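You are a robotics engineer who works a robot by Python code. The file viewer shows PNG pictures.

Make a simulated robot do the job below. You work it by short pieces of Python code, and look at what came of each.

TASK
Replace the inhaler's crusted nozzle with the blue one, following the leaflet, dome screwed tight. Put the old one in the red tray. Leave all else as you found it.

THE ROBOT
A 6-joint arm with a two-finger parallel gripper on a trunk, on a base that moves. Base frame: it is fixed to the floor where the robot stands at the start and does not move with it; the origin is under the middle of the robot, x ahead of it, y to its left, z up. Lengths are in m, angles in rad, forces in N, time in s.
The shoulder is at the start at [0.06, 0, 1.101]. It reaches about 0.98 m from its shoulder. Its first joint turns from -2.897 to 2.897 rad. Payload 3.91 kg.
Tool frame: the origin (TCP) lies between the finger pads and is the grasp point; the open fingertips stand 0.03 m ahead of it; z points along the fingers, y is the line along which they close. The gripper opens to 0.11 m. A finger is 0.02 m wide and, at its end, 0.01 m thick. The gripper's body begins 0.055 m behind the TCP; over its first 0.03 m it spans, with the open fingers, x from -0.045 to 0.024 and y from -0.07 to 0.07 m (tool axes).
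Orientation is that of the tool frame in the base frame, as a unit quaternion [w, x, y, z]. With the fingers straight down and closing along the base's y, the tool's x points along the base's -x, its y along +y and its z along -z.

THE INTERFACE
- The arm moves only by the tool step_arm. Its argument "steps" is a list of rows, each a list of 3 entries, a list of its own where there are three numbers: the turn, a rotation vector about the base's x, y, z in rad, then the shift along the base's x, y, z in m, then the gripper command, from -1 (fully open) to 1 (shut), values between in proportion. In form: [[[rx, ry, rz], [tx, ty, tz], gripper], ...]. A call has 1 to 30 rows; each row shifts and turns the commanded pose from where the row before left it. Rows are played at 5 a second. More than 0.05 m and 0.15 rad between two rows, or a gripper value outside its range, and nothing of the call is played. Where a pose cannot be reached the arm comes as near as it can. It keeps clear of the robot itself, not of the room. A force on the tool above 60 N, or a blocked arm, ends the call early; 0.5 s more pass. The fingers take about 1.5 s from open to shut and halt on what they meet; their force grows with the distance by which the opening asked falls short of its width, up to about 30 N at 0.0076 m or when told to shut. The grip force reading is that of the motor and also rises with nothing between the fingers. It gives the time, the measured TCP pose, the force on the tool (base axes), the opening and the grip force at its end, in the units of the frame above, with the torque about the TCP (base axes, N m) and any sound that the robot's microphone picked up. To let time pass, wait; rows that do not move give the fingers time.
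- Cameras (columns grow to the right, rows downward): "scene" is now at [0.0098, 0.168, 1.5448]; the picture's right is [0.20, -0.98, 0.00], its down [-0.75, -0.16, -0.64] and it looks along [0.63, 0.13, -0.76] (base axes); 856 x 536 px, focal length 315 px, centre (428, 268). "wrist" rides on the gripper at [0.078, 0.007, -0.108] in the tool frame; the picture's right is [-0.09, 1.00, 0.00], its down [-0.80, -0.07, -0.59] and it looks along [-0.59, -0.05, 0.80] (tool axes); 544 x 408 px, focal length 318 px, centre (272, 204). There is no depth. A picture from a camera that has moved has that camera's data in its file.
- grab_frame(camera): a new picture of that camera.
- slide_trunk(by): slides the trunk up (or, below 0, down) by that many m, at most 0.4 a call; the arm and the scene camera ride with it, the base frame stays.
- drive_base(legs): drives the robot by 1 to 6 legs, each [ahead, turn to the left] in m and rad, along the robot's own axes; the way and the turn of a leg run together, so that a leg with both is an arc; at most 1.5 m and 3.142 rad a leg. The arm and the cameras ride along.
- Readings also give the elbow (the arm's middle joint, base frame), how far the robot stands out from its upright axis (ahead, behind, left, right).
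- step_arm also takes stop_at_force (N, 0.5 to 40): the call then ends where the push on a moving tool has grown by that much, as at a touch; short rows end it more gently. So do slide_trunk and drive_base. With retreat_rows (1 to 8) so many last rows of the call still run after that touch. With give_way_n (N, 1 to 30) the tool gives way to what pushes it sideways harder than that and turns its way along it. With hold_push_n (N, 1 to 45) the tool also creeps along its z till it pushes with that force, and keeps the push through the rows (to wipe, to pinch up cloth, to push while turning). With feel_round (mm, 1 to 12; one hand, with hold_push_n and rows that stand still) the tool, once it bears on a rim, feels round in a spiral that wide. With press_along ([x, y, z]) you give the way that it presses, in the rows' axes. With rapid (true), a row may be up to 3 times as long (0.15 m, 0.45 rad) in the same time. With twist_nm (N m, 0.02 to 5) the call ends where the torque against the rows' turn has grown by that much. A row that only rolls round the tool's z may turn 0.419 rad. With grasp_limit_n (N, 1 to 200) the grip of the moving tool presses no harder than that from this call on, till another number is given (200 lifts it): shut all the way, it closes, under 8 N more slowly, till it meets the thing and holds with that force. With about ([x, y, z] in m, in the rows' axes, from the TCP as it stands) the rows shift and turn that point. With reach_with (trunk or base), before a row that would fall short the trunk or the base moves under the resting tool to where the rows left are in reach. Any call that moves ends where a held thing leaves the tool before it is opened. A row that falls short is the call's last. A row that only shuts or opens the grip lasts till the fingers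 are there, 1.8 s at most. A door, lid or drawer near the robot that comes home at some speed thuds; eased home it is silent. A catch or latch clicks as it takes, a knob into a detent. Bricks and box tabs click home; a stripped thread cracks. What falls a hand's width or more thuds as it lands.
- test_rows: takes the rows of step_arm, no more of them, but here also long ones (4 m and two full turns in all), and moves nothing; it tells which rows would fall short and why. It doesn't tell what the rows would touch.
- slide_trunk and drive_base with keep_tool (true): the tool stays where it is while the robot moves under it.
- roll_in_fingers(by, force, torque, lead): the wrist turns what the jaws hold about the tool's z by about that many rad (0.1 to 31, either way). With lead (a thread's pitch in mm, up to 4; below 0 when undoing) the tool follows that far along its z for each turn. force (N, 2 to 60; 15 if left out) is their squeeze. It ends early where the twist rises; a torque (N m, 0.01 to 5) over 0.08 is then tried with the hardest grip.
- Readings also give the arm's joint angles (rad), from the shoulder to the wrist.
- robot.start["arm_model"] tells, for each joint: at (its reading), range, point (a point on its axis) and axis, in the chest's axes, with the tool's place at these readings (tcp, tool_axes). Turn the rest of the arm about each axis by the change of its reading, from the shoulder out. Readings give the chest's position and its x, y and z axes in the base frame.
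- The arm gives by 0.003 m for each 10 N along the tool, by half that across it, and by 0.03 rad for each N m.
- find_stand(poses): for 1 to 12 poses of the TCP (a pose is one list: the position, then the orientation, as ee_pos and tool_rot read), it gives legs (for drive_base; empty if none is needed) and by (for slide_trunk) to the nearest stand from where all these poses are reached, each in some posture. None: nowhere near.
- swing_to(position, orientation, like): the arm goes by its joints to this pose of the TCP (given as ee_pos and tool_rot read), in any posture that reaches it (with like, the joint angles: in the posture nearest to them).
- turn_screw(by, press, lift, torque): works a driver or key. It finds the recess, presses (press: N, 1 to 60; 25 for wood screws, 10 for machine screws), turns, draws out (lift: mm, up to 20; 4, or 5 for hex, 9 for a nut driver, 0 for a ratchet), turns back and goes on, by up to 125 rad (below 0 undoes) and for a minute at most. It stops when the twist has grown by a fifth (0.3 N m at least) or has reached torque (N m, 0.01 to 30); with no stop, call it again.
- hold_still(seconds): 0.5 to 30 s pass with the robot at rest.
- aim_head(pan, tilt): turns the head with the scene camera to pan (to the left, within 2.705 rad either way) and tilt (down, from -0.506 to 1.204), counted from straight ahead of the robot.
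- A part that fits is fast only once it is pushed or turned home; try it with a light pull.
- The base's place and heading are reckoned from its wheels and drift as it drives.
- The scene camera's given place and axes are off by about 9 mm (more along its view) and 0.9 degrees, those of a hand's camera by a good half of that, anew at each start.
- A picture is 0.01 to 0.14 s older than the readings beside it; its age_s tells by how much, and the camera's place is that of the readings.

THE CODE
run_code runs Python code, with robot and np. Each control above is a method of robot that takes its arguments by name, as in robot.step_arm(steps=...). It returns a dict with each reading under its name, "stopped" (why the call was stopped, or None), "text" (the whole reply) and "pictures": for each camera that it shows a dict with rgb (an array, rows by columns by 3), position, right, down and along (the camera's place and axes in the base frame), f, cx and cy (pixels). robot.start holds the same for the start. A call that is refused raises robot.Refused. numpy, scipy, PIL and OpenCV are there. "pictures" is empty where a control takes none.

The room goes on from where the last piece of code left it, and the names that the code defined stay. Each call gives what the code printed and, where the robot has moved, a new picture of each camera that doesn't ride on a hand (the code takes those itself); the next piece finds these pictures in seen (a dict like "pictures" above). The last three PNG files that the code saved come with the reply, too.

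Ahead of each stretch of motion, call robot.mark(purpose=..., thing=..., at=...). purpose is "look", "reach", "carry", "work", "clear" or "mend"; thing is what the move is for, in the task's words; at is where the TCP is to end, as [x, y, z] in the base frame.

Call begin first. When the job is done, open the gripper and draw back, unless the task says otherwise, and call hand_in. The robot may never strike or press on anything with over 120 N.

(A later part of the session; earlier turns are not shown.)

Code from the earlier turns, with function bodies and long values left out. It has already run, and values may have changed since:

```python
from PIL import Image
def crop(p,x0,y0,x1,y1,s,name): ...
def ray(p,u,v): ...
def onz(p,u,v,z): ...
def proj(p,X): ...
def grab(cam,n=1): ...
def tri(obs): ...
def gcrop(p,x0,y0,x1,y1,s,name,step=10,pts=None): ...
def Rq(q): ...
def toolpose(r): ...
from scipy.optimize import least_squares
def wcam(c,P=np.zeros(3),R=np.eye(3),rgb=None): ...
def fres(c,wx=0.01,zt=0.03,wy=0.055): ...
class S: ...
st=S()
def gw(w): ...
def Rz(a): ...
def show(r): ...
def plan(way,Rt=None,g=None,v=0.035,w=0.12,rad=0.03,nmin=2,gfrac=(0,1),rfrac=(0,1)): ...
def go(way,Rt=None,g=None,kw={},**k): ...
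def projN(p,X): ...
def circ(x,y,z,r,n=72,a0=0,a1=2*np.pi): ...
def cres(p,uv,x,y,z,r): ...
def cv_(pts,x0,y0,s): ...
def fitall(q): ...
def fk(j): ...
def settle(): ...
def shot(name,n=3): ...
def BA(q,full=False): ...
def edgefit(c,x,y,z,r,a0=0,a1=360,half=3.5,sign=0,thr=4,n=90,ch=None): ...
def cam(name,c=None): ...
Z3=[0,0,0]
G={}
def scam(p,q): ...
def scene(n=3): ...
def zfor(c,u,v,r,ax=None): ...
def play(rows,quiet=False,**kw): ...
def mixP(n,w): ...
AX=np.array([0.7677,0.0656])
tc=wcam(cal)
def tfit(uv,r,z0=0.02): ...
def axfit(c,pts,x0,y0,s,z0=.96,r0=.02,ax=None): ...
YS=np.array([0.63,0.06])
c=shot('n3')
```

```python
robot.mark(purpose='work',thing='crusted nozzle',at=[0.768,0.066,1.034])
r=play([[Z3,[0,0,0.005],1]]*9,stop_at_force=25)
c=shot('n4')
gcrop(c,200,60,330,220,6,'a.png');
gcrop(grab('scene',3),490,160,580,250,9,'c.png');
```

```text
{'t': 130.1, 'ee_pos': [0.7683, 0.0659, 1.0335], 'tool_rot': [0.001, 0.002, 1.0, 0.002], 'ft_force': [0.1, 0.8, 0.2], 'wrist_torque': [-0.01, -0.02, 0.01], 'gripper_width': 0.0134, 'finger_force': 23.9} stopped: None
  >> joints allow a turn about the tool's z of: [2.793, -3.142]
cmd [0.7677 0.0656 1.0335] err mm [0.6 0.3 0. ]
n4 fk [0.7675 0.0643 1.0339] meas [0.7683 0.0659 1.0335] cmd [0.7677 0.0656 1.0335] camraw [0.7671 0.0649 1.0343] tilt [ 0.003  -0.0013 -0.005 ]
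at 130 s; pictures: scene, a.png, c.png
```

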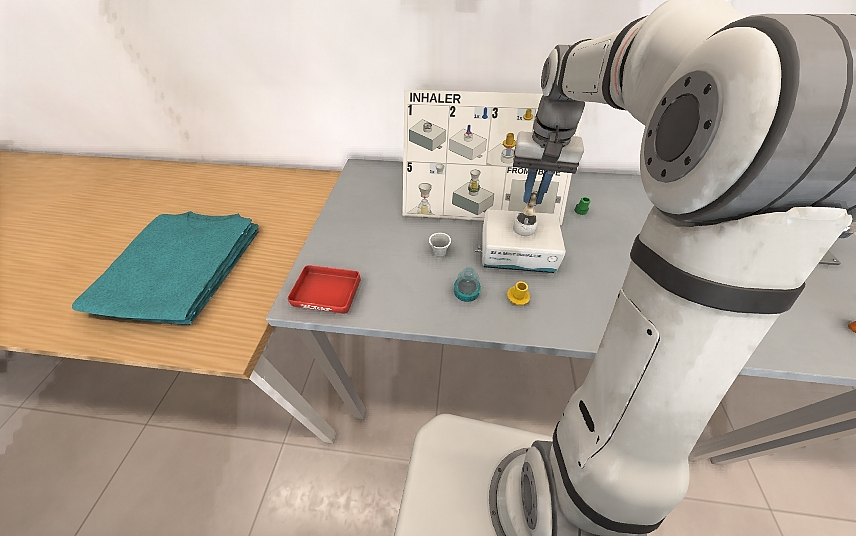

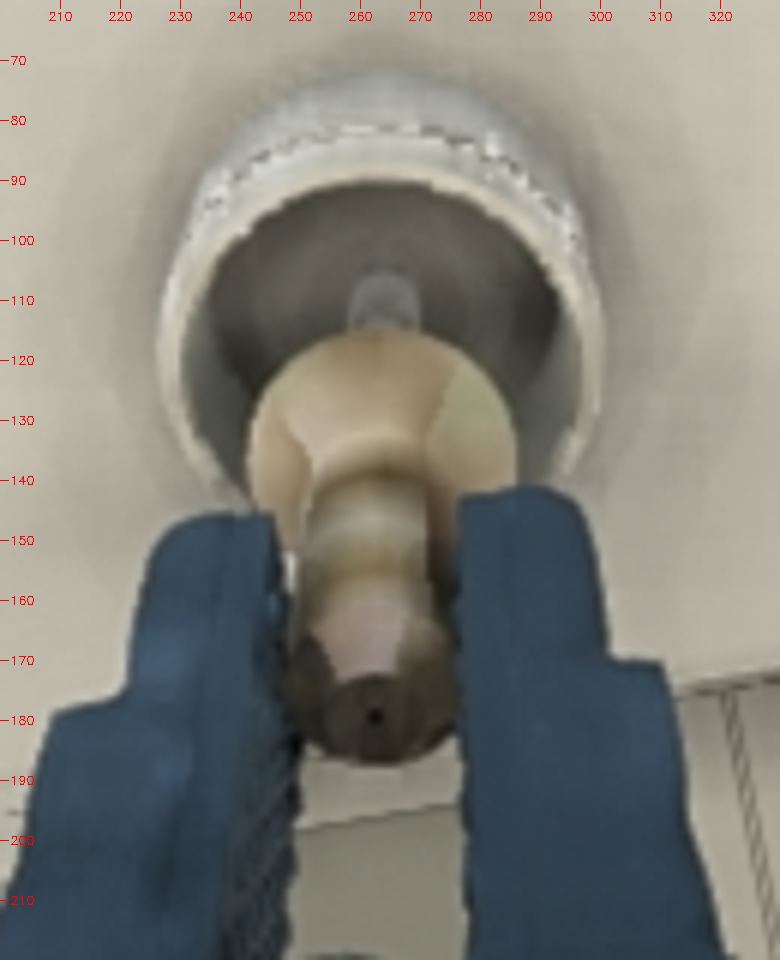

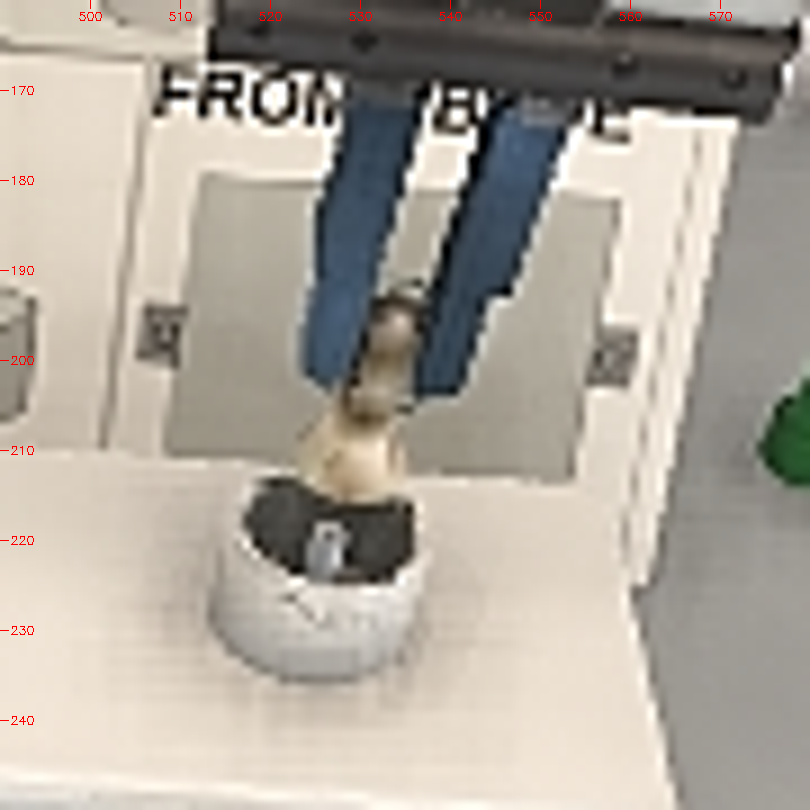

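```python
robot.mark(purpose='carry',thing='crusted nozzle',at=[0.572,0.47,0.911])
go([[0.72,0.165,1.045],[0.60,0.41,1.02],[0.572,0.47,0.98],[0.572,0.47,0.93]],rad=0.06,v=0.042)
c=shot('t1')
gcrop(c,0,0,544,408,2,'a.png',step=50,pts=[proj(c,(0.572,0.47,0.853))]);
```

```text
{'t': 133.6, 'ee_pos': [0.5731, 0.4691, 0.932], 'tool_rot': [0.0, 0.002, 1.0, 0.002], 'ft_force': [0.6, -0.2, 0.3], 'wrist_torque': [-0.03, 0.01, -0.02], 'gripper_width': 0.0134, 'finger_force': 23.5} stopped: None
  >> joints allow a turn about the tool's z of: [1.92, -4.014]
cmd [0.572 0.47  0.93 ] err mm [ 1.1 -0.9  2. ]
t1 fk [0.5719 0.47   0.9312] meas [0.5731 0.4691 0.932 ] cmd [0.572 0.47  0.93 ] camraw [0.5722 0.4691 0.9313] tilt [ 0.0048 -0.001  -0.005 ]
at 134 s; pictures: scene, a.png
```

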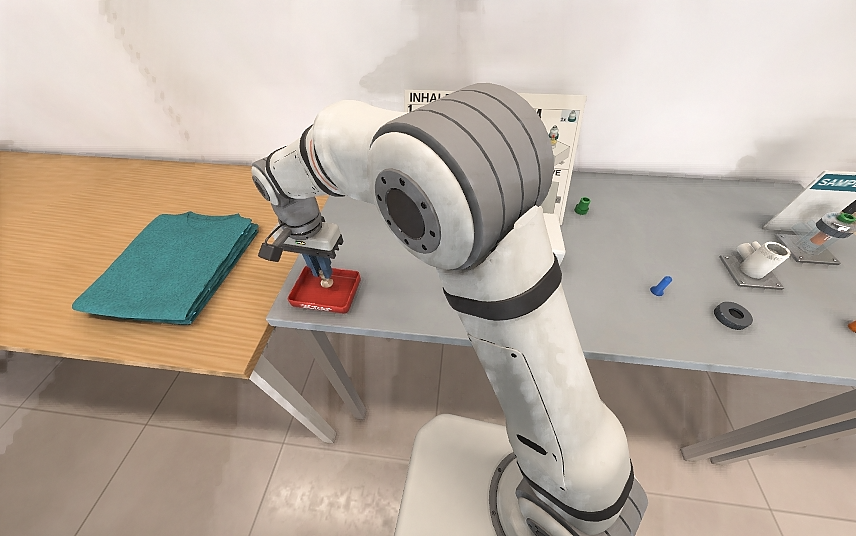

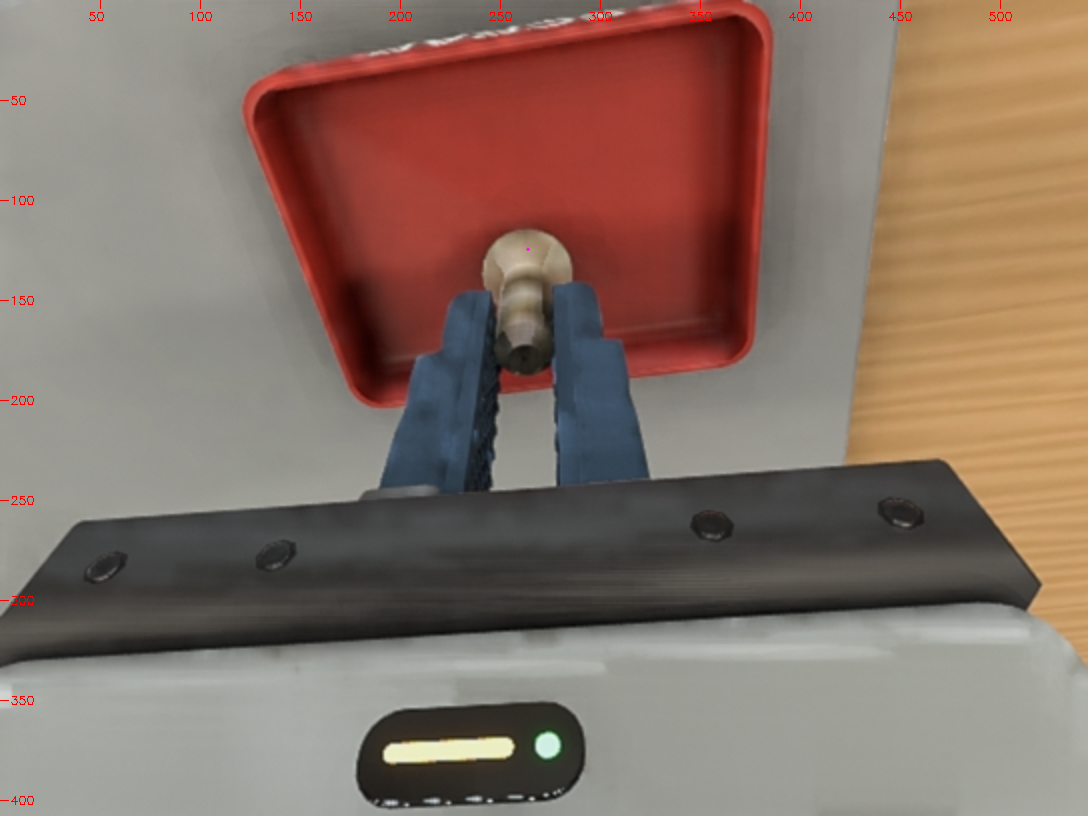

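```python
r=play([[Z3,[-0.002,0,-0.004],1]]*3+[[Z3,[0,0,-0.002],1]]*10,stop_at_force=2)
c=shot('t2')
gcrop(c,100,0,444,260,3,'a.png',step=50);
```

```text
{'t': 135.5, 'ee_pos': [0.567, 0.469, 0.9137], 'tool_rot': [0.0, 0.002, 1.0, 0.002], 'ft_force': [0.4, 0.7, 0.5], 'wrist_torque': [0.02, 0.0, -0.01], 'gripper_width': 0.0134, 'finger_force': 23.7} stopped: stopped in row 7: the force on the tool changed by as much as was asked; the commanded pose now lies on the row's line, as far along as the tool got
  >> joints allow a turn about the tool's z of: [1.92, -4.014]
  >> stopped in row 7: the force on the tool changed by as much as was asked; the commanded pose now lies on the row's line, as far along as the tool got
cmd [0.566  0.47   0.9141] err mm [ 1.  -1.  -0.4]
t2 fk [0.5658 0.4696 0.9144] meas [0.567  0.469  0.9137] cmd [0.566  0.47   0.9141] camraw [0.5667 0.4693 0.9148] tilt [ 0.0031  0.0001 -0.0041]
at 135 s; pictures: scene, a.png
```

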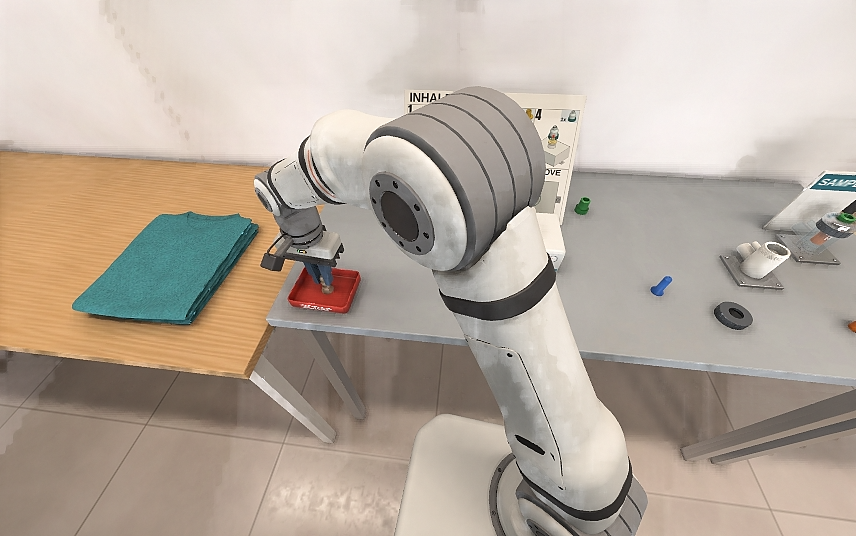

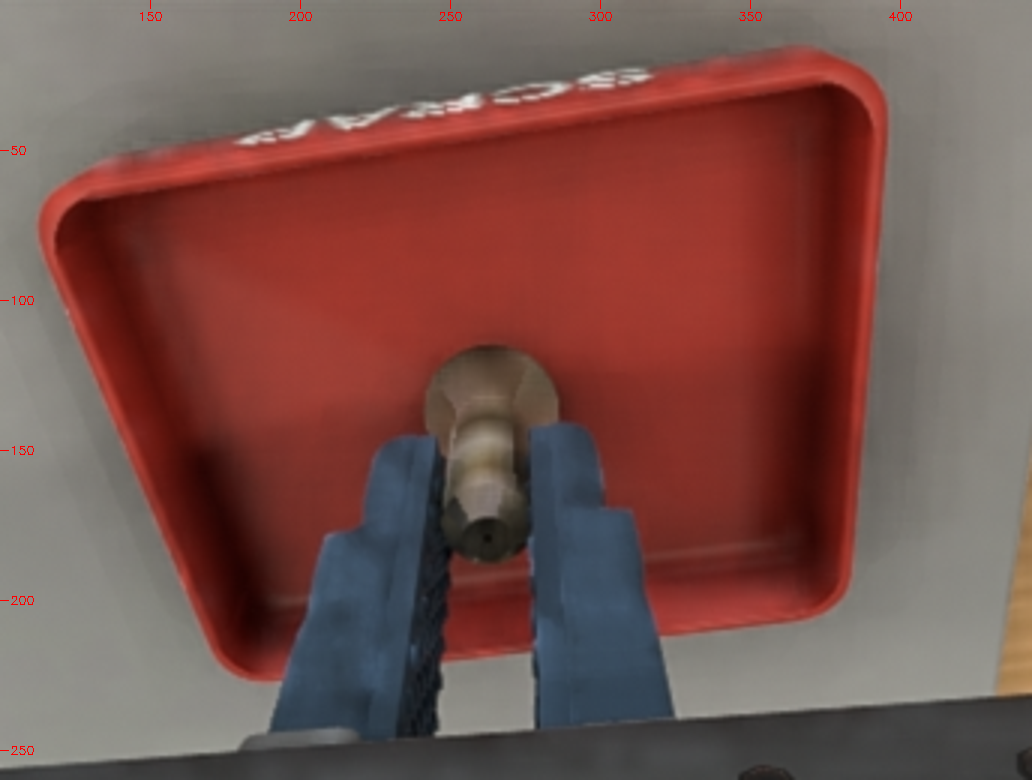

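```python
robot.mark(purpose='clear',thing='crusted nozzle',at=[0.566,0.47,0.96])
play([[Z3,Z3,gw(0.04)]],quiet=True)
c=shot('t3')
BN=np.array([0.7095,-0.2355])
robot.mark(purpose='reach',thing='blue nozzle',at=[0.7095,-0.2355,0.909])
go([[0.566,0.47,1.01],[0.64,0.1,1.03],[*BN,1.0],[*BN,0.94]],rad=0.06,v=0.048)
c=shot('b1')
pts=np.vstack([projN(c,circ(*BN,0.8495,0.013,36)),[proj(c,(*BN,0.896))]])
gcrop(c,210,80,320,190,8,'a.png',pts=pts);
gcrop(cam('t3'),100,0,444,260,3,'b.png',step=50);
```

```text
t3 fk [0.566  0.4699 0.9139] meas [0.5671 0.4691 0.9135] cmd [0.566  0.47   0.9141] camraw [0.5667 0.4695 0.9146] tilt [ 0.004  -0.0005 -0.0041]
{'t': 140.8, 'ee_pos': [0.7099, -0.2367, 0.9391], 'tool_rot': [0.0, 0.002, 1.0, 0.002], 'ft_force': [-0.1, 0.3, -0.1], 'wrist_torque': [0.01, -0.01, 0.0], 'gripper_width': 0.0396, 'finger_force': 0.0} stopped: None
  >> joints allow a turn about the tool's z of: [3.491, -2.443]
cmd [ 0.7095 -0.2355  0.94  ] err mm [ 0.4 -1.2 -0.9]
b1 fk [ 0.7089 -0.2368  0.94  ] meas [ 0.7099 -0.2367  0.9391] cmd [ 0.7095 -0.2355  0.94  ] camraw [ 0.7089 -0.2366  0.9396] tilt [ 0.0024 -0.0009 -0.0037]
at 141 s; pictures: scene, a.png, b.png
```

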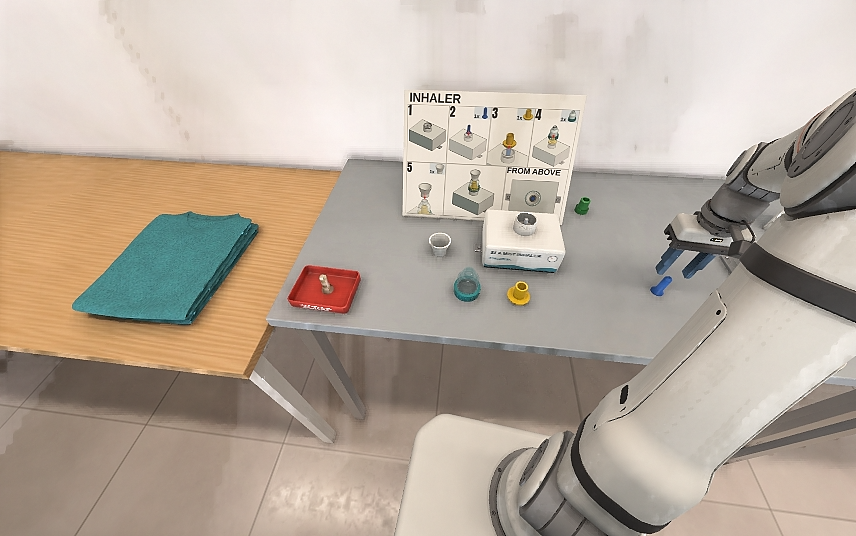

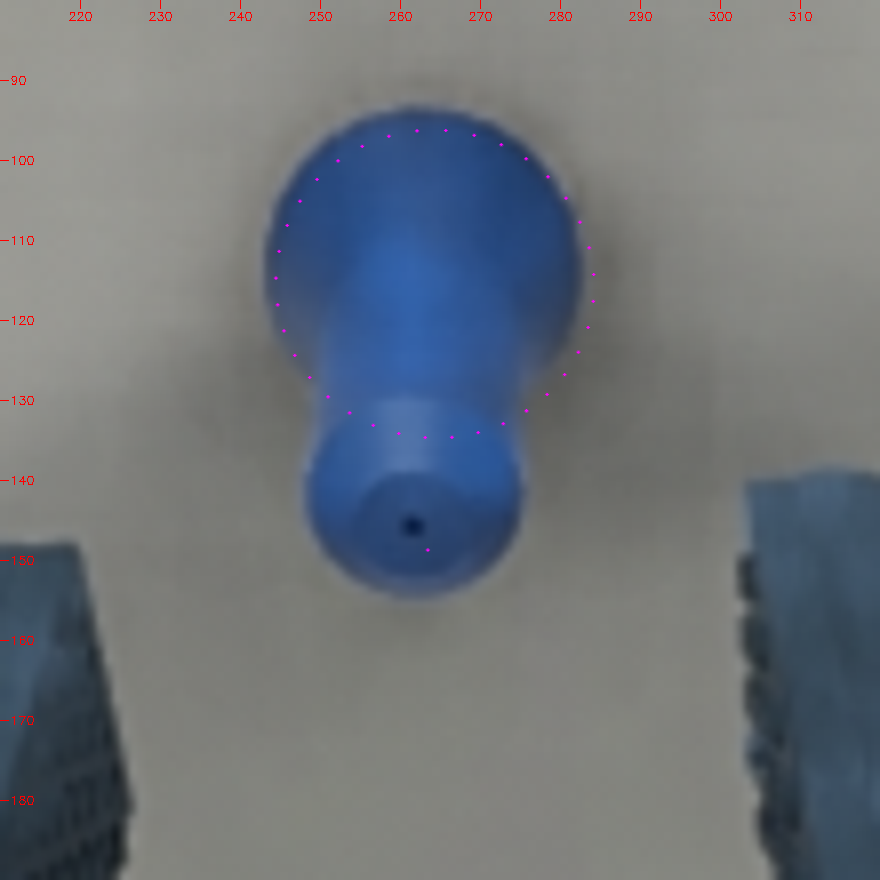

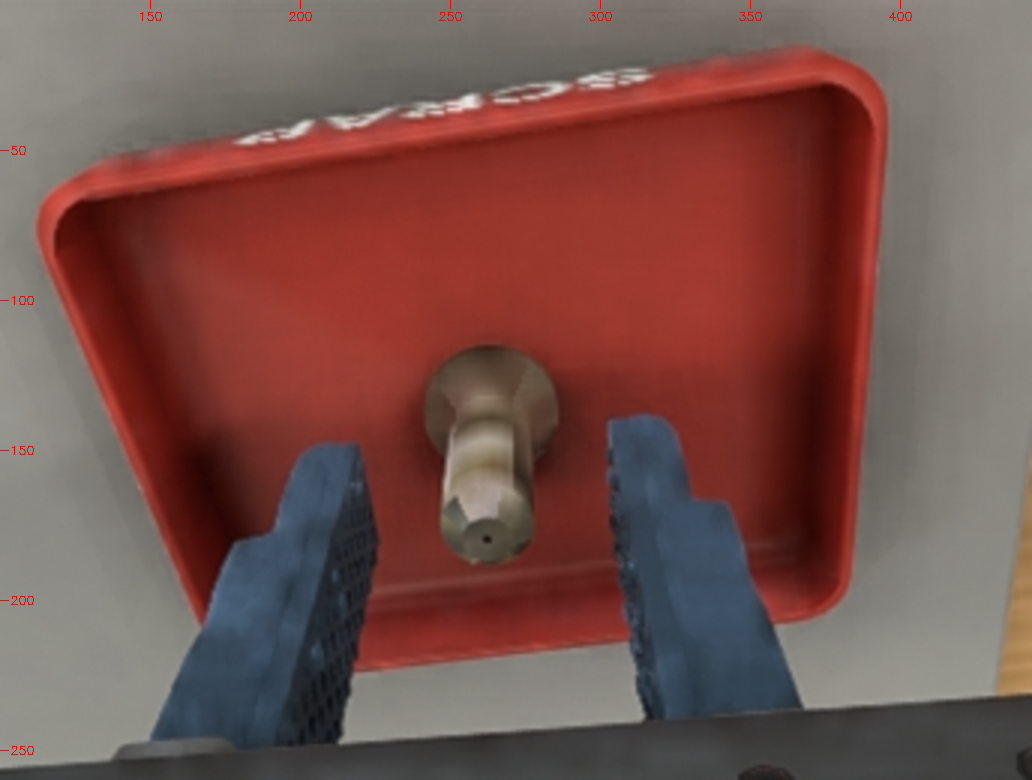

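```python
c=cam('b1')
uv=cv_([(422,106),(264,268),(583,268),(310,152),(535,152),(283,335),(560,345)],210,80,8)
s=least_squares(lambda q:np.r_[cres(c,uv,q[0],q[1],0.8495,q[2]),3*(proj(c,(q[0],q[1],q[3]))-(261.6,145.7))],[.709,-.236,.013,.896],x_scale=.001);print(s.x.round(4),s.fun.round(1))
bn=s.x
# old nozzle in the tool frame
uv=cv_([(383,330),(247,460),(517,460),(287,365),(478,365)],200,60,6)
s=least_squares(lambda q:np.r_[cres(tc,uv,q[0],q[1],q[2],bn[2]),3*(proj(tc,(q[0],q[1],q[2]-(bn[3]-.8495)))-(262.4,179.3))],[0,0,.058],x_scale=.001);print('old in tool',s.x.round(4),s.fun.round(1))
old=s.x
tgt=np.array([bn[0]+old[0]*0,bn[1]-old[1]*0,0.8495+0.0585]);print(tgt)
go([[tgt[0],tgt[1],0.93],tgt],v=0.01,g=gw(0.028),rad=0.004)
c=shot('b2')
gcrop(c,200,80,330,220,7,'a.png',pts=[(262.4,179.3),(263.8,115),(241.2,136.7),(286.2,136.7)]);
```

```text
[ 0.7076 -0.2362  0.013   0.8961] [ 0.1 -0.1  0.  -0.1  0.1 -0.   0.1  0.1  0. ]
old in tool [-0.0007 -0.0002  0.061 ] [-0.2  0.3 -0.  -0.   0.2 -0.   0. ]
[ 0.70761387 -0.2362466   0.908     ]
{'t': 142.6, 'ee_pos': [0.7065, -0.2367, 0.9081], 'tool_rot': [0.0, 0.002, 1.0, 0.002], 'ft_force': [0.1, -0.1, -0.4], 'wrist_torque': [-0.01, -0.01, 0.03], 'gripper_width': 0.0277, 'finger_force': 0.1} stopped: None
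  >> joints allow a turn about the tool's z of: [3.491, -2.443]
cmd [ 0.7076 -0.2362  0.908 ] err mm [-1.1 -0.5  0.1]
b2 fk [ 0.7073 -0.2365  0.9082] meas [ 0.7065 -0.2367  0.9081] cmd [ 0.7076 -0.2362  0.908 ] camraw [ 0.7082 -0.2368  0.9083] tilt [ 0.0032  0.0009 -0.0028]
at 143 s; pictures: scene, a.png
```

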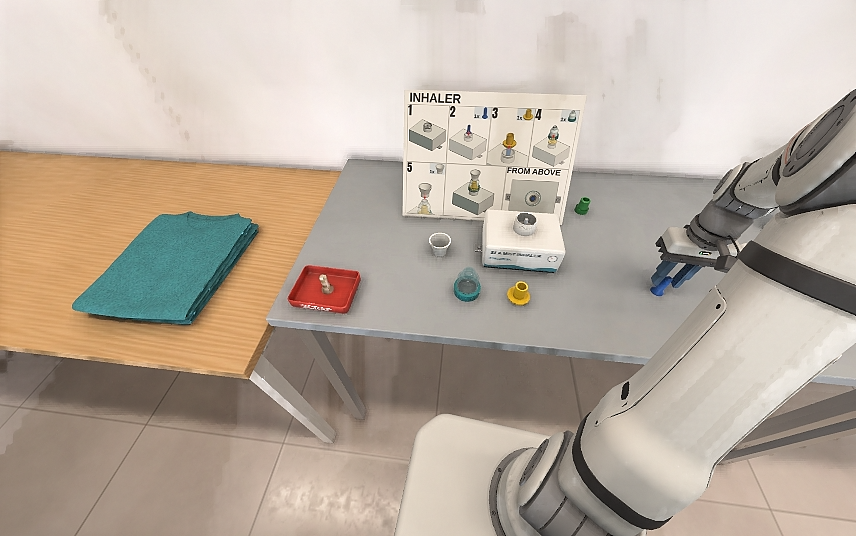

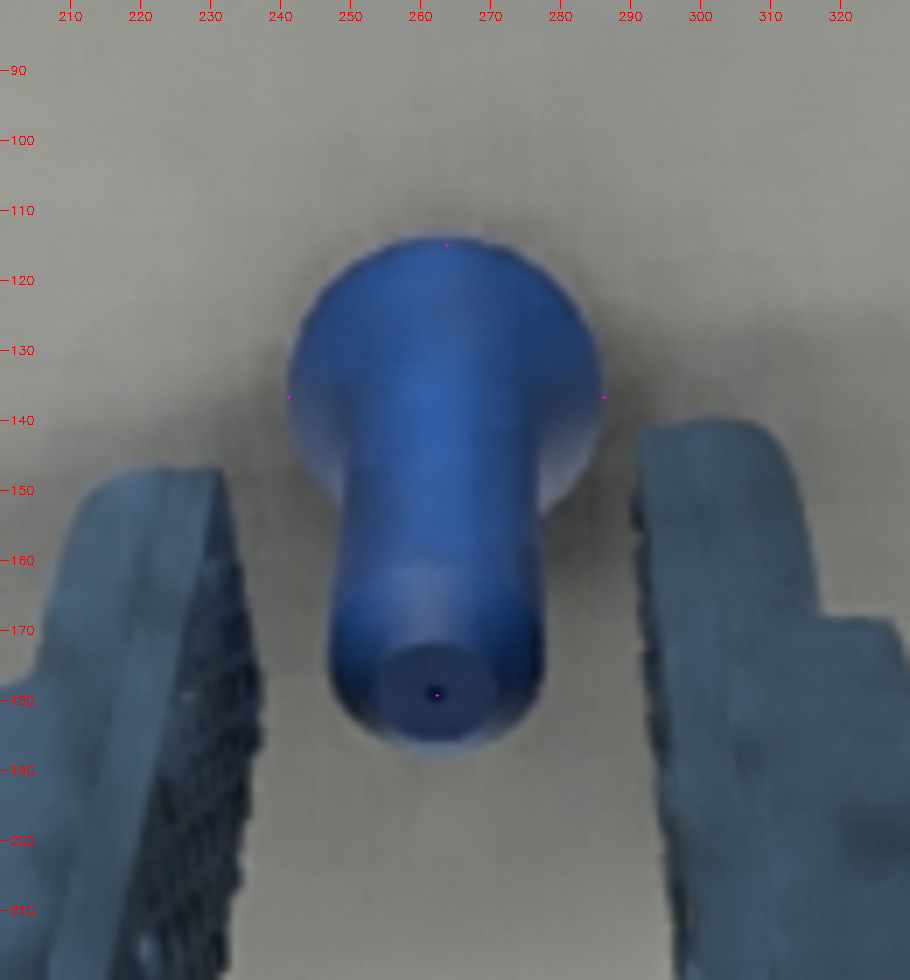

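```python
r=play([[Z3,Z3,1]],grasp_limit_n=25)
robot.mark(purpose='carry',thing='blue nozzle',at=[0.768,0.066,0.9885])
go([[tgt[0],tgt[1],0.99],[0.745,-0.05,1.05],[*AX,1.05],[*AX,1.027]],rad=0.05,v=0.04)
c=shot('b3')
gcrop(c,200,60,330,220,6,'a.png',pts=[(262.4,179.3),(263.8,115),(241.2,136.7),(286.2,136.7)]+list(projN(c,circ(*AX,0.9549,0.0206,36))));
gcrop(grab('scene',3),490,160,580,250,9,'c.png');
```

```text
{'t': 143.6, 'ee_pos': [0.7062, -0.2369, 0.9079], 'tool_rot': [0.0, 0.002, 1.0, 0.002], 'ft_force': [0.8, 1.2, 0.3], 'wrist_torque': [0.01, 0.03, -0.02], 'gripper_width': 0.0142, 'finger_force': 22.8} stopped: None
  >> mean force: [-0.04, -0.01, 0.04]
  >> joints allow a turn about the tool's z of: [3.491, -2.443]
cmd [ 0.7076 -0.2362  0.908 ] err mm [-1.4 -0.7 -0.1]
{'t': 146.6, 'ee_pos': [0.7672, 0.0632, 1.0277], 'tool_rot': [0.0, 0.002, 1.0, 0.002], 'ft_force': [0.3, 0.2, 0.6], 'wrist_torque': [-0.03, -0.01, -0.01], 'gripper_width': 0.0142, 'finger_force': 22.5} stopped: None
  >> joints allow a turn about the tool's z of: [2.793, -3.142]
cmd [0.7677 0.0656 1.027 ] err mm [-0.5 -2.4  0.7]
b3 fk [0.7675 0.0643 1.0281] meas [0.7672 0.0632 1.0277] cmd [0.7677 0.0656 1.027 ] camraw [0.7677 0.0648 1.0274] tilt [ 0.0031 -0.0022 -0.0051]
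at 147 s; pictures: scene, a.png, c.png
```

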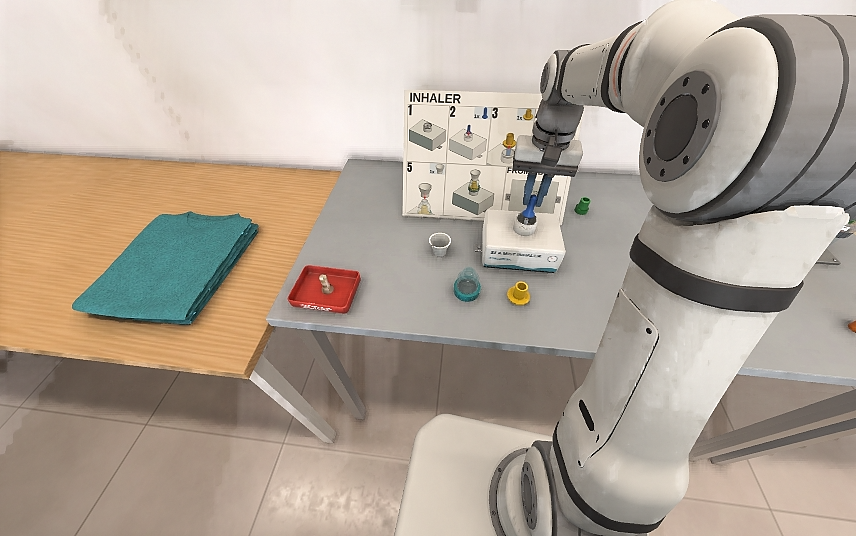

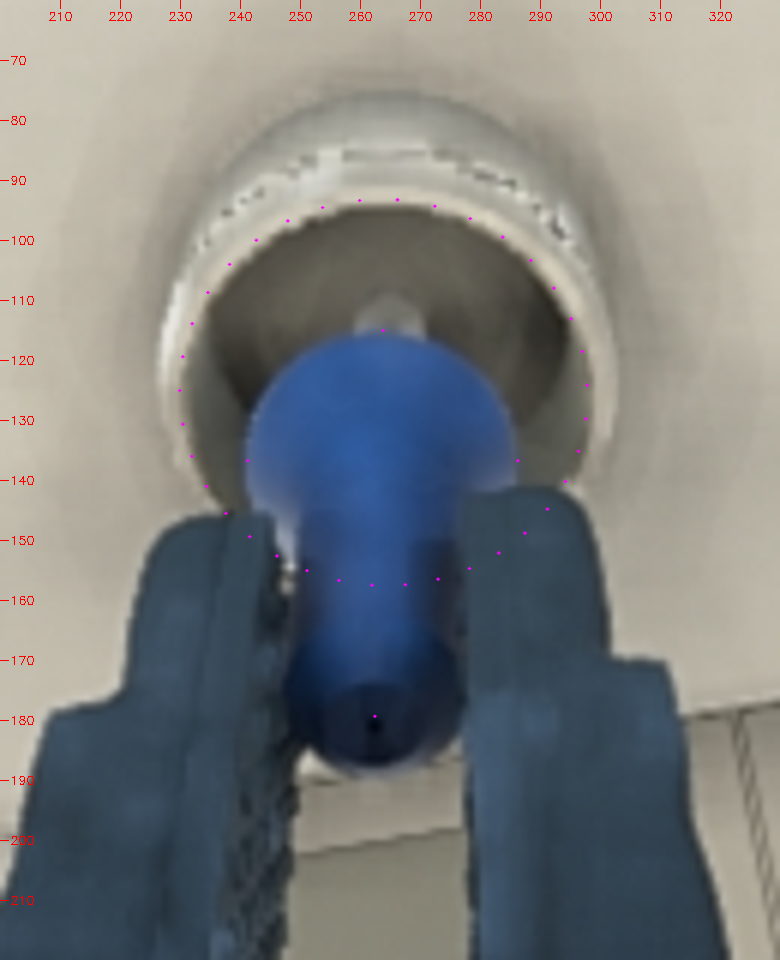

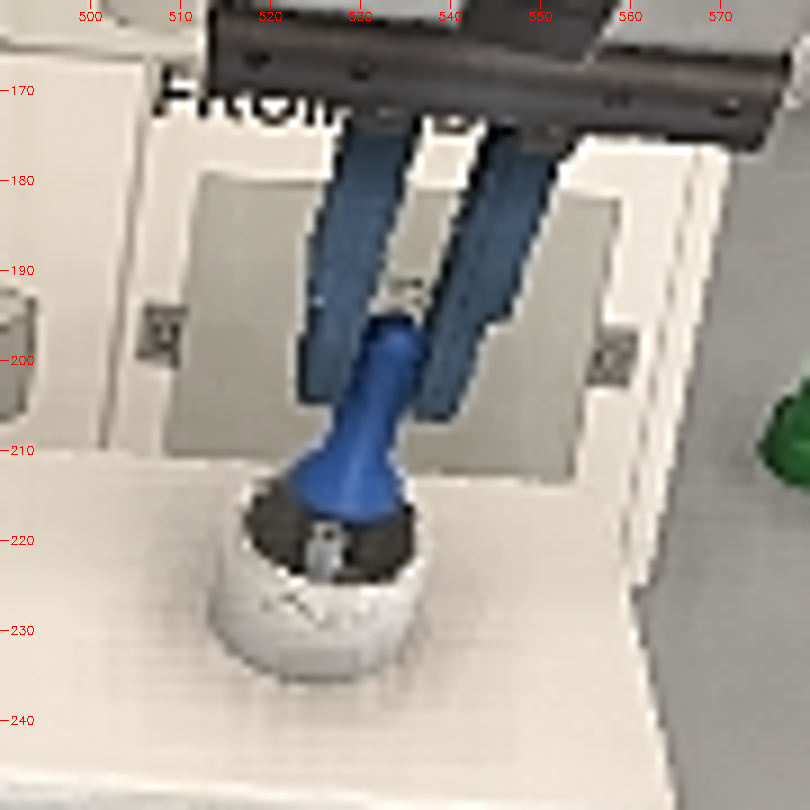

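```python
robot.mark(purpose='work',thing='blue nozzle',at=[0.768,0.066,0.9875])
rows=[[Z3,[0,0.0003,-0.004],1]]+[[Z3,[0,0,-0.004],1]]*7+[[Z3,[0,0,-0.002],1]]*7
r=play(rows,stop_at_force=5)
c=shot('b4')
gcrop(c,200,80,330,220,7,'a.png',pts=[(262.4,179.3)]);
```

```text
{'t': 150.1, 'ee_pos': [0.7672, 0.0652, 0.9871], 'tool_rot': [0.0, 0.002, 1.0, 0.002], 'ft_force': [0.2, -1.8, 1.1], 'wrist_torque': [0.0, 0.02, 0.0], 'gripper_width': 0.0142, 'finger_force': 22.8} stopped: stopped in row 15: the force on the tool changed by as much as was asked; the commanded pose now lies on the row's line, as far along as the tool got
  >> joints allow a turn about the tool's z of: [2.793, -3.142]
  >> stopped in row 15: the force on the tool changed by as much as was asked; the commanded pose now lies on the row's line, as far along as the tool got
cmd [0.7677 0.0659 0.9873] err mm [-0.5 -0.7 -0.2]
b4 fk [0.7677 0.0643 0.9874] meas [0.7672 0.0652 0.9871] cmd [0.7677 0.0659 0.9873] camraw [0.7677 0.0662 0.9871] tilt [ 0.0029 -0.0013 -0.0053]
at 150 s; pictures: scene, a.png
```

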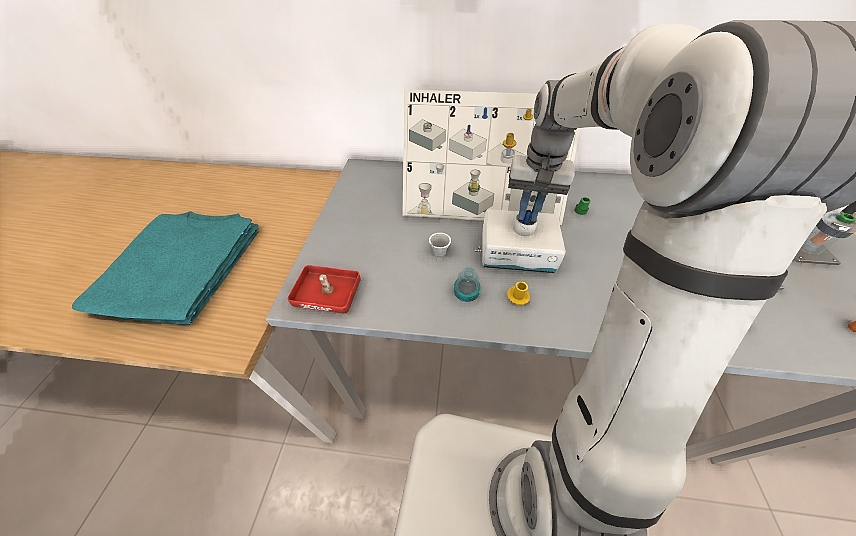

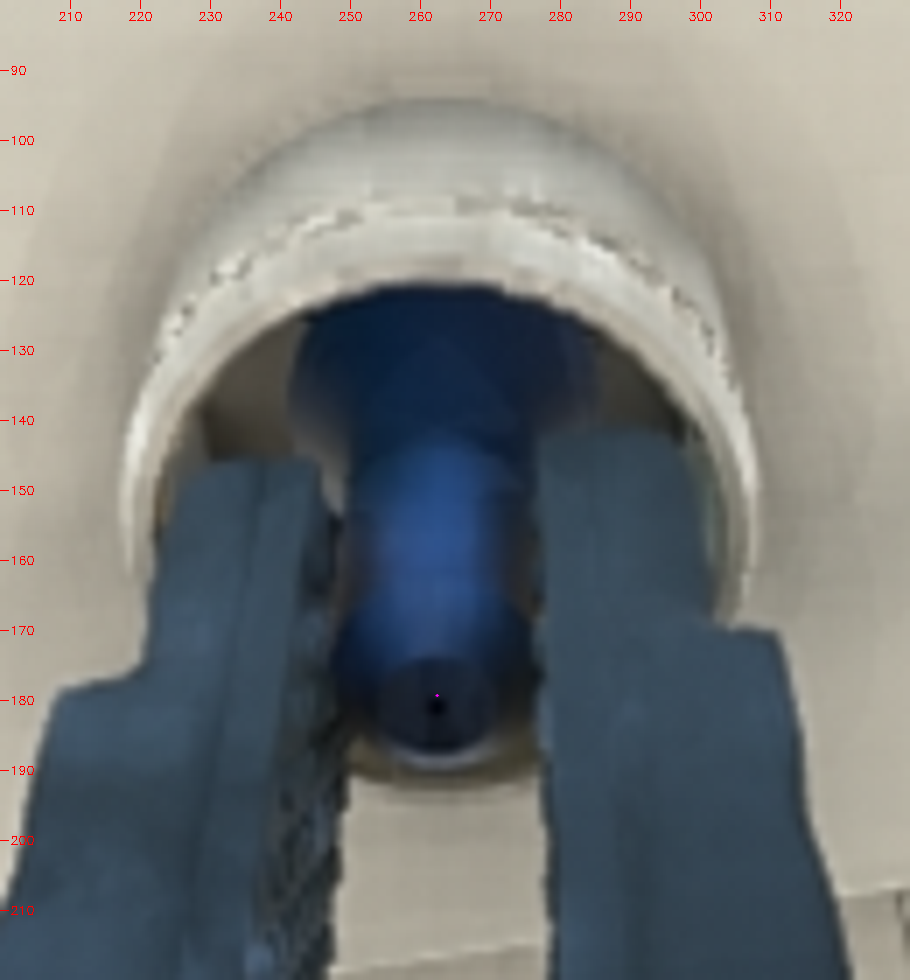

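```python
r=play([[Z3,[0,-0.0001,-0.001],1]]*4,stop_at_force=9)
c=shot('b5')
gcrop(c,200,80,330,220,7,'a.png',pts=[(262.4,179.3)]);
```

```text
{'t': 151.2, 'ee_pos': [0.7671, 0.0652, 0.987], 'tool_rot': [0.001, 0.002, 1.0, 0.002], 'ft_force': [0.0, 0.0, 9.5], 'wrist_torque': [0.0, 0.04, 0.03], 'gripper_width': 0.0142, 'finger_force': 22.2} stopped: None
  >> joints allow a turn about the tool's z of: [2.793, -3.142]
cmd [0.7677 0.0655 0.9833] err mm [-0.6 -0.3  3.7]
b5 fk [0.7681 0.0644 0.9869] meas [0.7671 0.0652 0.987 ] cmd [0.7677 0.0655 0.9833] camraw [0.7675 0.0661 0.9871] tilt [ 0.003  -0.0023 -0.0053]
at 151 s; pictures: scene, a.png
```

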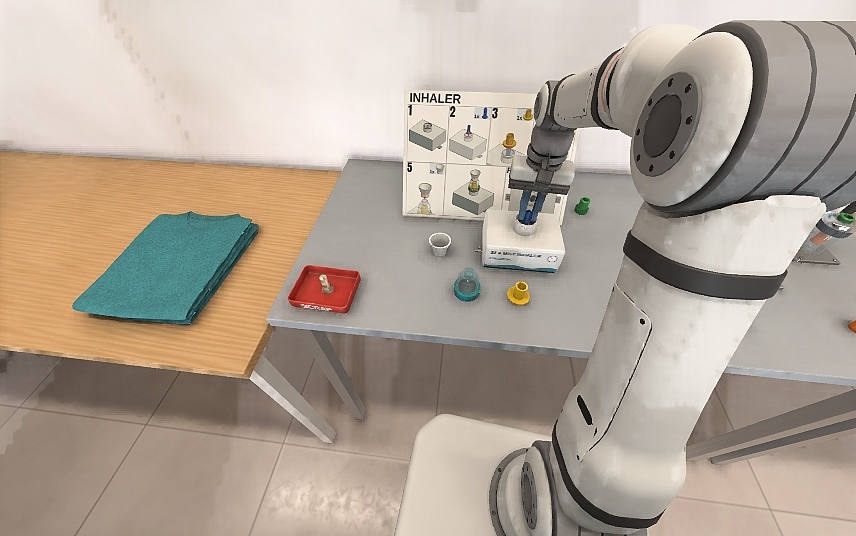

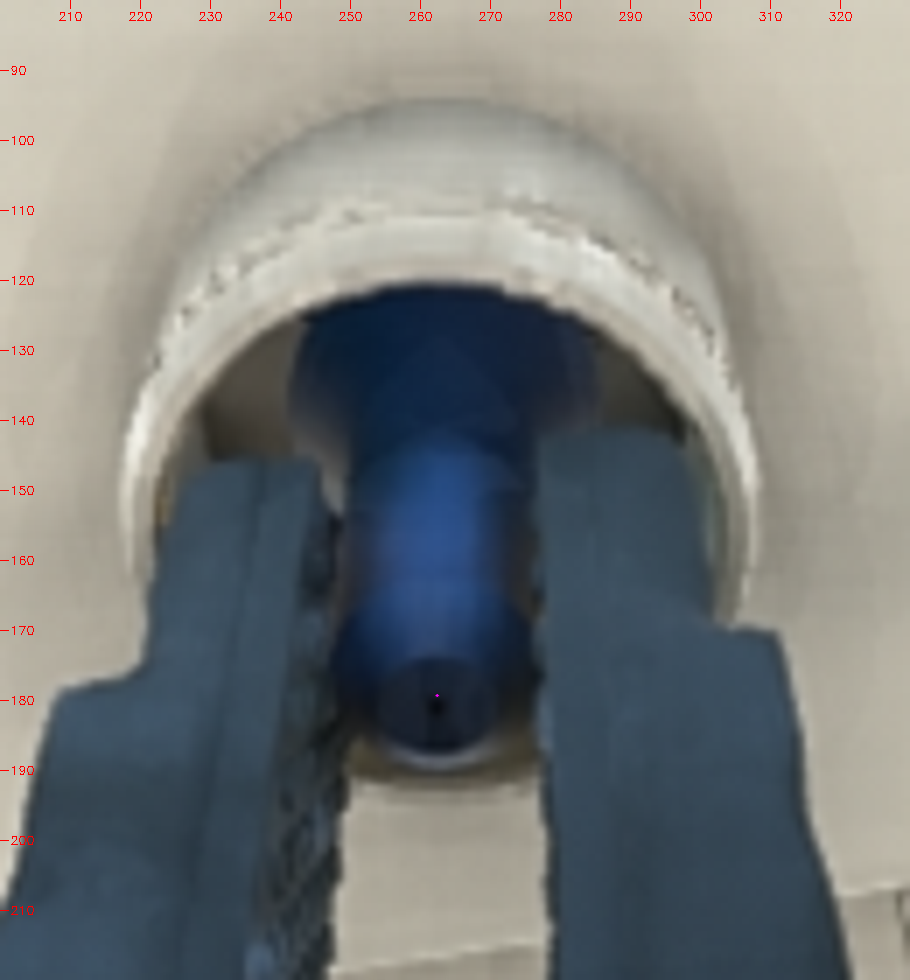

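```python
robot.mark(purpose='clear',thing='blue nozzle',at=[0.768,0.066,1.016])
play([[Z3,[0,0,0.0038],1],[Z3,Z3,gw(0.036)]],quiet=True)
go([[*AX,1.016]],v=0.015)
c=shot('b6')
a=np.hstack([gcrop(cam('n1'),215,70,310,180,5,None),gcrop(c,215,70,310,180,5,None)]);Image.fromarray(a).save('a.png')
robot.mark(purpose='reach',thing='yellow cone',at=list(G['cone_table']))
go([[0.745,0.065,1.03],[*YS,1.0],[*YS,G['cone_table'][2]-0.0003]],rad=0.05,g=gw(0.044),gfrac=(0,0.4))
c=shot('y6')
a=np.hstack([gcrop(cam('y5'),205,95,320,220,4.5,None),gcrop(c,205,95,320,220,4.5,None)]);Image.fromarray(a).save('b.png')
```

```text
{'t': 152.9, 'ee_pos': [0.768, 0.0636, 1.0171], 'tool_rot': [0.001, 0.002, 1.0, 0.002], 'ft_force': [0.2, 0.2, -0.7], 'wrist_torque': [0.01, -0.02, 0.02], 'gripper_width': 0.0364, 'finger_force': 0.0} stopped: None
  >> joints allow a turn about the tool's z of: [2.793, -3.142]
cmd [0.7677 0.0656 1.016 ] err mm [ 0.3 -2.   1.1]
b6 fk [0.7677 0.0643 1.0171] meas [0.768  0.0636 1.0171] cmd [0.7677 0.0656 1.016 ] camraw [0.7685 0.065  1.0167] tilt [ 0.0034 -0.0042 -0.0051]
{'t': 155.3, 'ee_pos': [0.6291, 0.0586, 0.8956], 'tool_rot': [-0.002, 0.002, 1.0, 0.001], 'ft_force': [0.0, 0.0, -0.4], 'wrist_torque': [0.03, -0.05, 0.0], 'gripper_width': 0.0442, 'finger_force': 0.1} stopped: None
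  >> joints allow a turn about the tool's z of: [2.793, -3.142]
cmd [0.63   0.06   0.8959] err mm [-0.9 -1.4 -0.3]
y6 fk [0.6294 0.0588 0.8962] meas [0.6291 0.0586 0.8956] cmd [0.63   0.06   0.8959] camraw [0.6301 0.0593 0.8954] tilt [ 0.0017  0.0027 -0.0032]
at 155 s; pictures: scene, a.png, b.png
```

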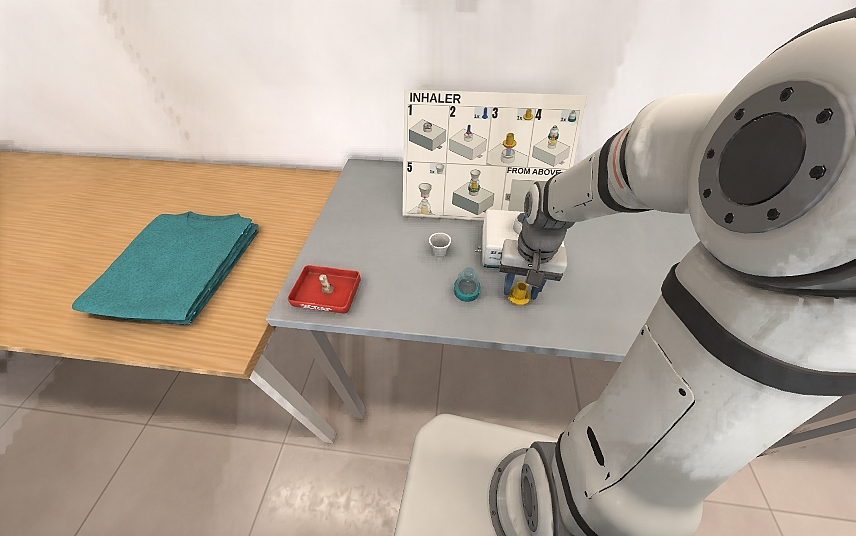

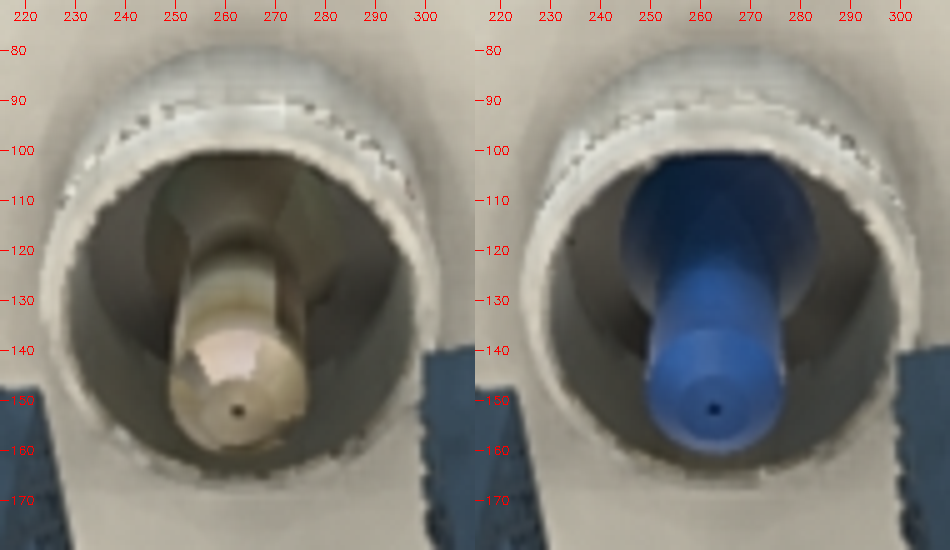

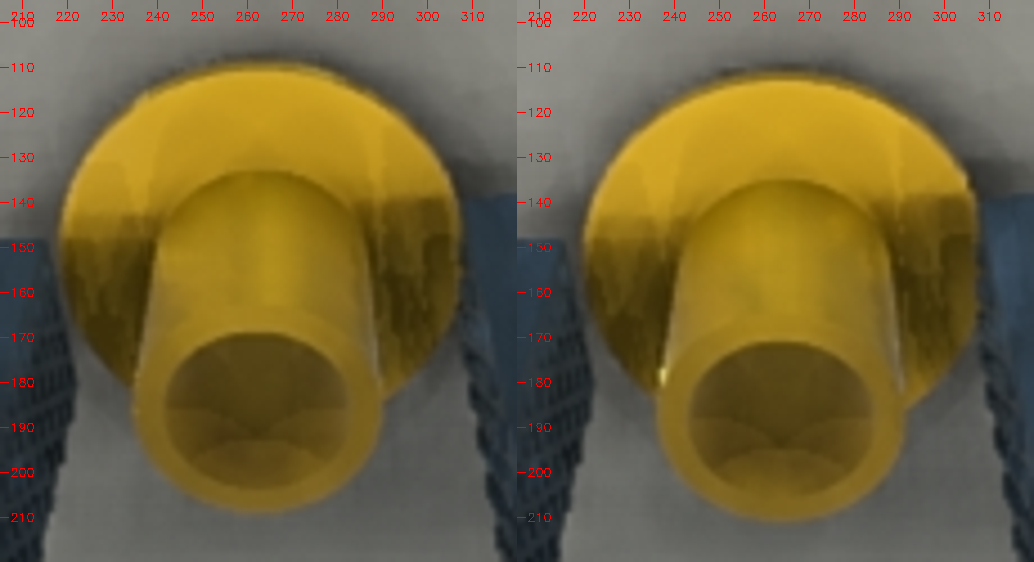

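```python
r=play([[Z3,[0.0009,0.0006,0],gw(0.034)],[Z3,Z3,1]],grasp_limit_n=15)
robot.mark(purpose='carry',thing='yellow cone',at=[0.768,0.066,0.995])
go([[st.P[0],st.P[1],1.02],[0.74,0.065,1.055],[*AX,1.055],[*AX,1.035]],rad=0.05)
c=shot('y7')
a=np.hstack([gcrop(cam('y3'),205,60,320,220,4.5,None),gcrop(c,205,60,320,220,4.5,None,pts=projN(c,circ(*AX,0.9549,0.0206,36)))]);Image.fromarray(a).save('b.png')
```

```text
{'t': 156.6, 'ee_pos': [0.6301, 0.0578, 0.8961], 'tool_rot': [-0.003, 0.002, 1.0, 0.001], 'ft_force': [0.0, 0.3, 0.2], 'wrist_torque': [-0.03, 0.03, 0.0], 'gripper_width': 0.0241, 'finger_force': 12.9} stopped: None
  >> joints allow a turn about the tool's z of: [2.793, -3.142]
cmd [0.6309 0.0606 0.8959] err mm [-0.8 -2.8  0.2]
{'t': 159.2, 'ee_pos': [0.7671, 0.0642, 1.0346], 'tool_rot': [-0.003, 0.002, 1.0, 0.001], 'ft_force': [0.1, 0.2, -0.8], 'wrist_torque': [-0.01, -0.02, 0.02], 'gripper_width': 0.024, 'finger_force': 13.1} stopped: None
  >> joints allow a turn about the tool's z of: [2.793, -3.142]
cmd [0.7677 0.0656 1.035 ] err mm [-0.6 -1.4 -0.4]
y7 fk [0.7674 0.0651 1.0347] meas [0.7671 0.0642 1.0346] cmd [0.7677 0.0656 1.035 ] camraw [0.7683 0.0653 1.0342] tilt [ 0.0014  0.0036 -0.0027]
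at 159 s; pictures: scene, b.png
```

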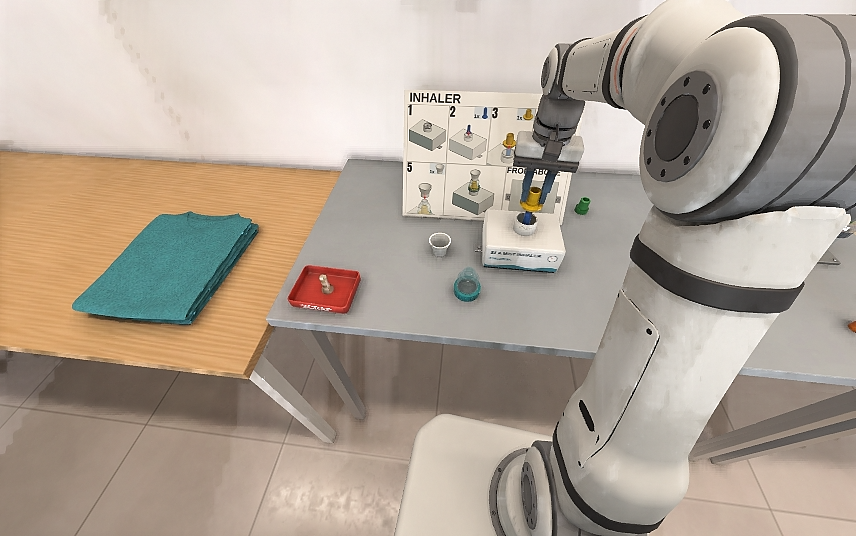

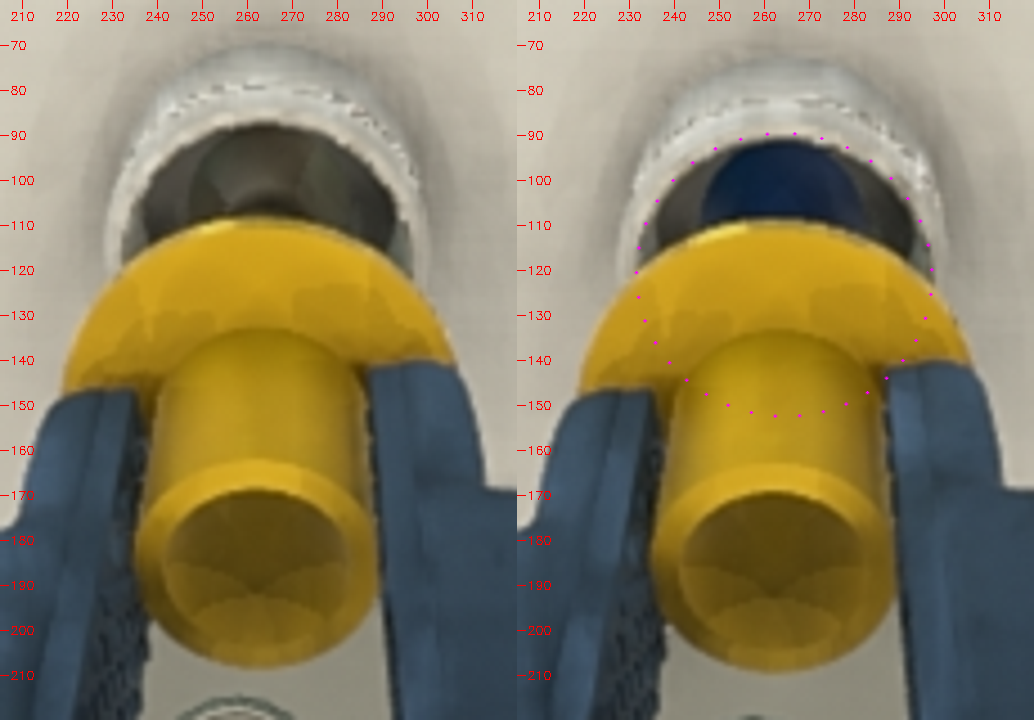

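```python
robot.mark(purpose='work',thing='yellow cone',at=[0.768,0.066,0.9947])
rows=[[Z3,[0.0002,0,-0.004],1]]+[[Z3,[0,0,-0.004],1]]*6+[[Z3,[0,0,-0.002],1]]*9
r=play(rows,stop_at_force=5)
c=shot('y8')
a=np.hstack([gcrop(cam('y2'),205,80,320,220,4.5,None),gcrop(c,205,80,320,220,4.5,None)]);Image.fromarray(a).save('b.png')
```

```text
{'t': 163.0, 'ee_pos': [0.7688, 0.0645, 0.9948], 'tool_rot': [-0.002, 0.002, 1.0, 0.001], 'ft_force': [0.1, 0.2, 1.0], 'wrist_torque': [0.0, -0.03, 0.01], 'gripper_width': 0.024, 'finger_force': 13.2} stopped: stopped in row 16: the force on the tool changed by as much as was asked; the commanded pose now lies on the row's line, as far along as the tool got
  >> joints allow a turn about the tool's z of: [2.793, -3.142]
  >> stopped in row 16: the force on the tool changed by as much as was asked; the commanded pose now lies on the row's line, as far along as the tool got
cmd [0.7679 0.0656 0.9946] err mm [ 0.9 -1.1  0.2]
y8 fk [0.7684 0.0642 0.9944] meas [0.7688 0.0645 0.9948] cmd [0.7679 0.0656 0.9946] camraw [0.7688 0.065  0.9944] tilt [ 0.0014  0.0036 -0.0029]
at 163 s; pictures: scene, b.png
```

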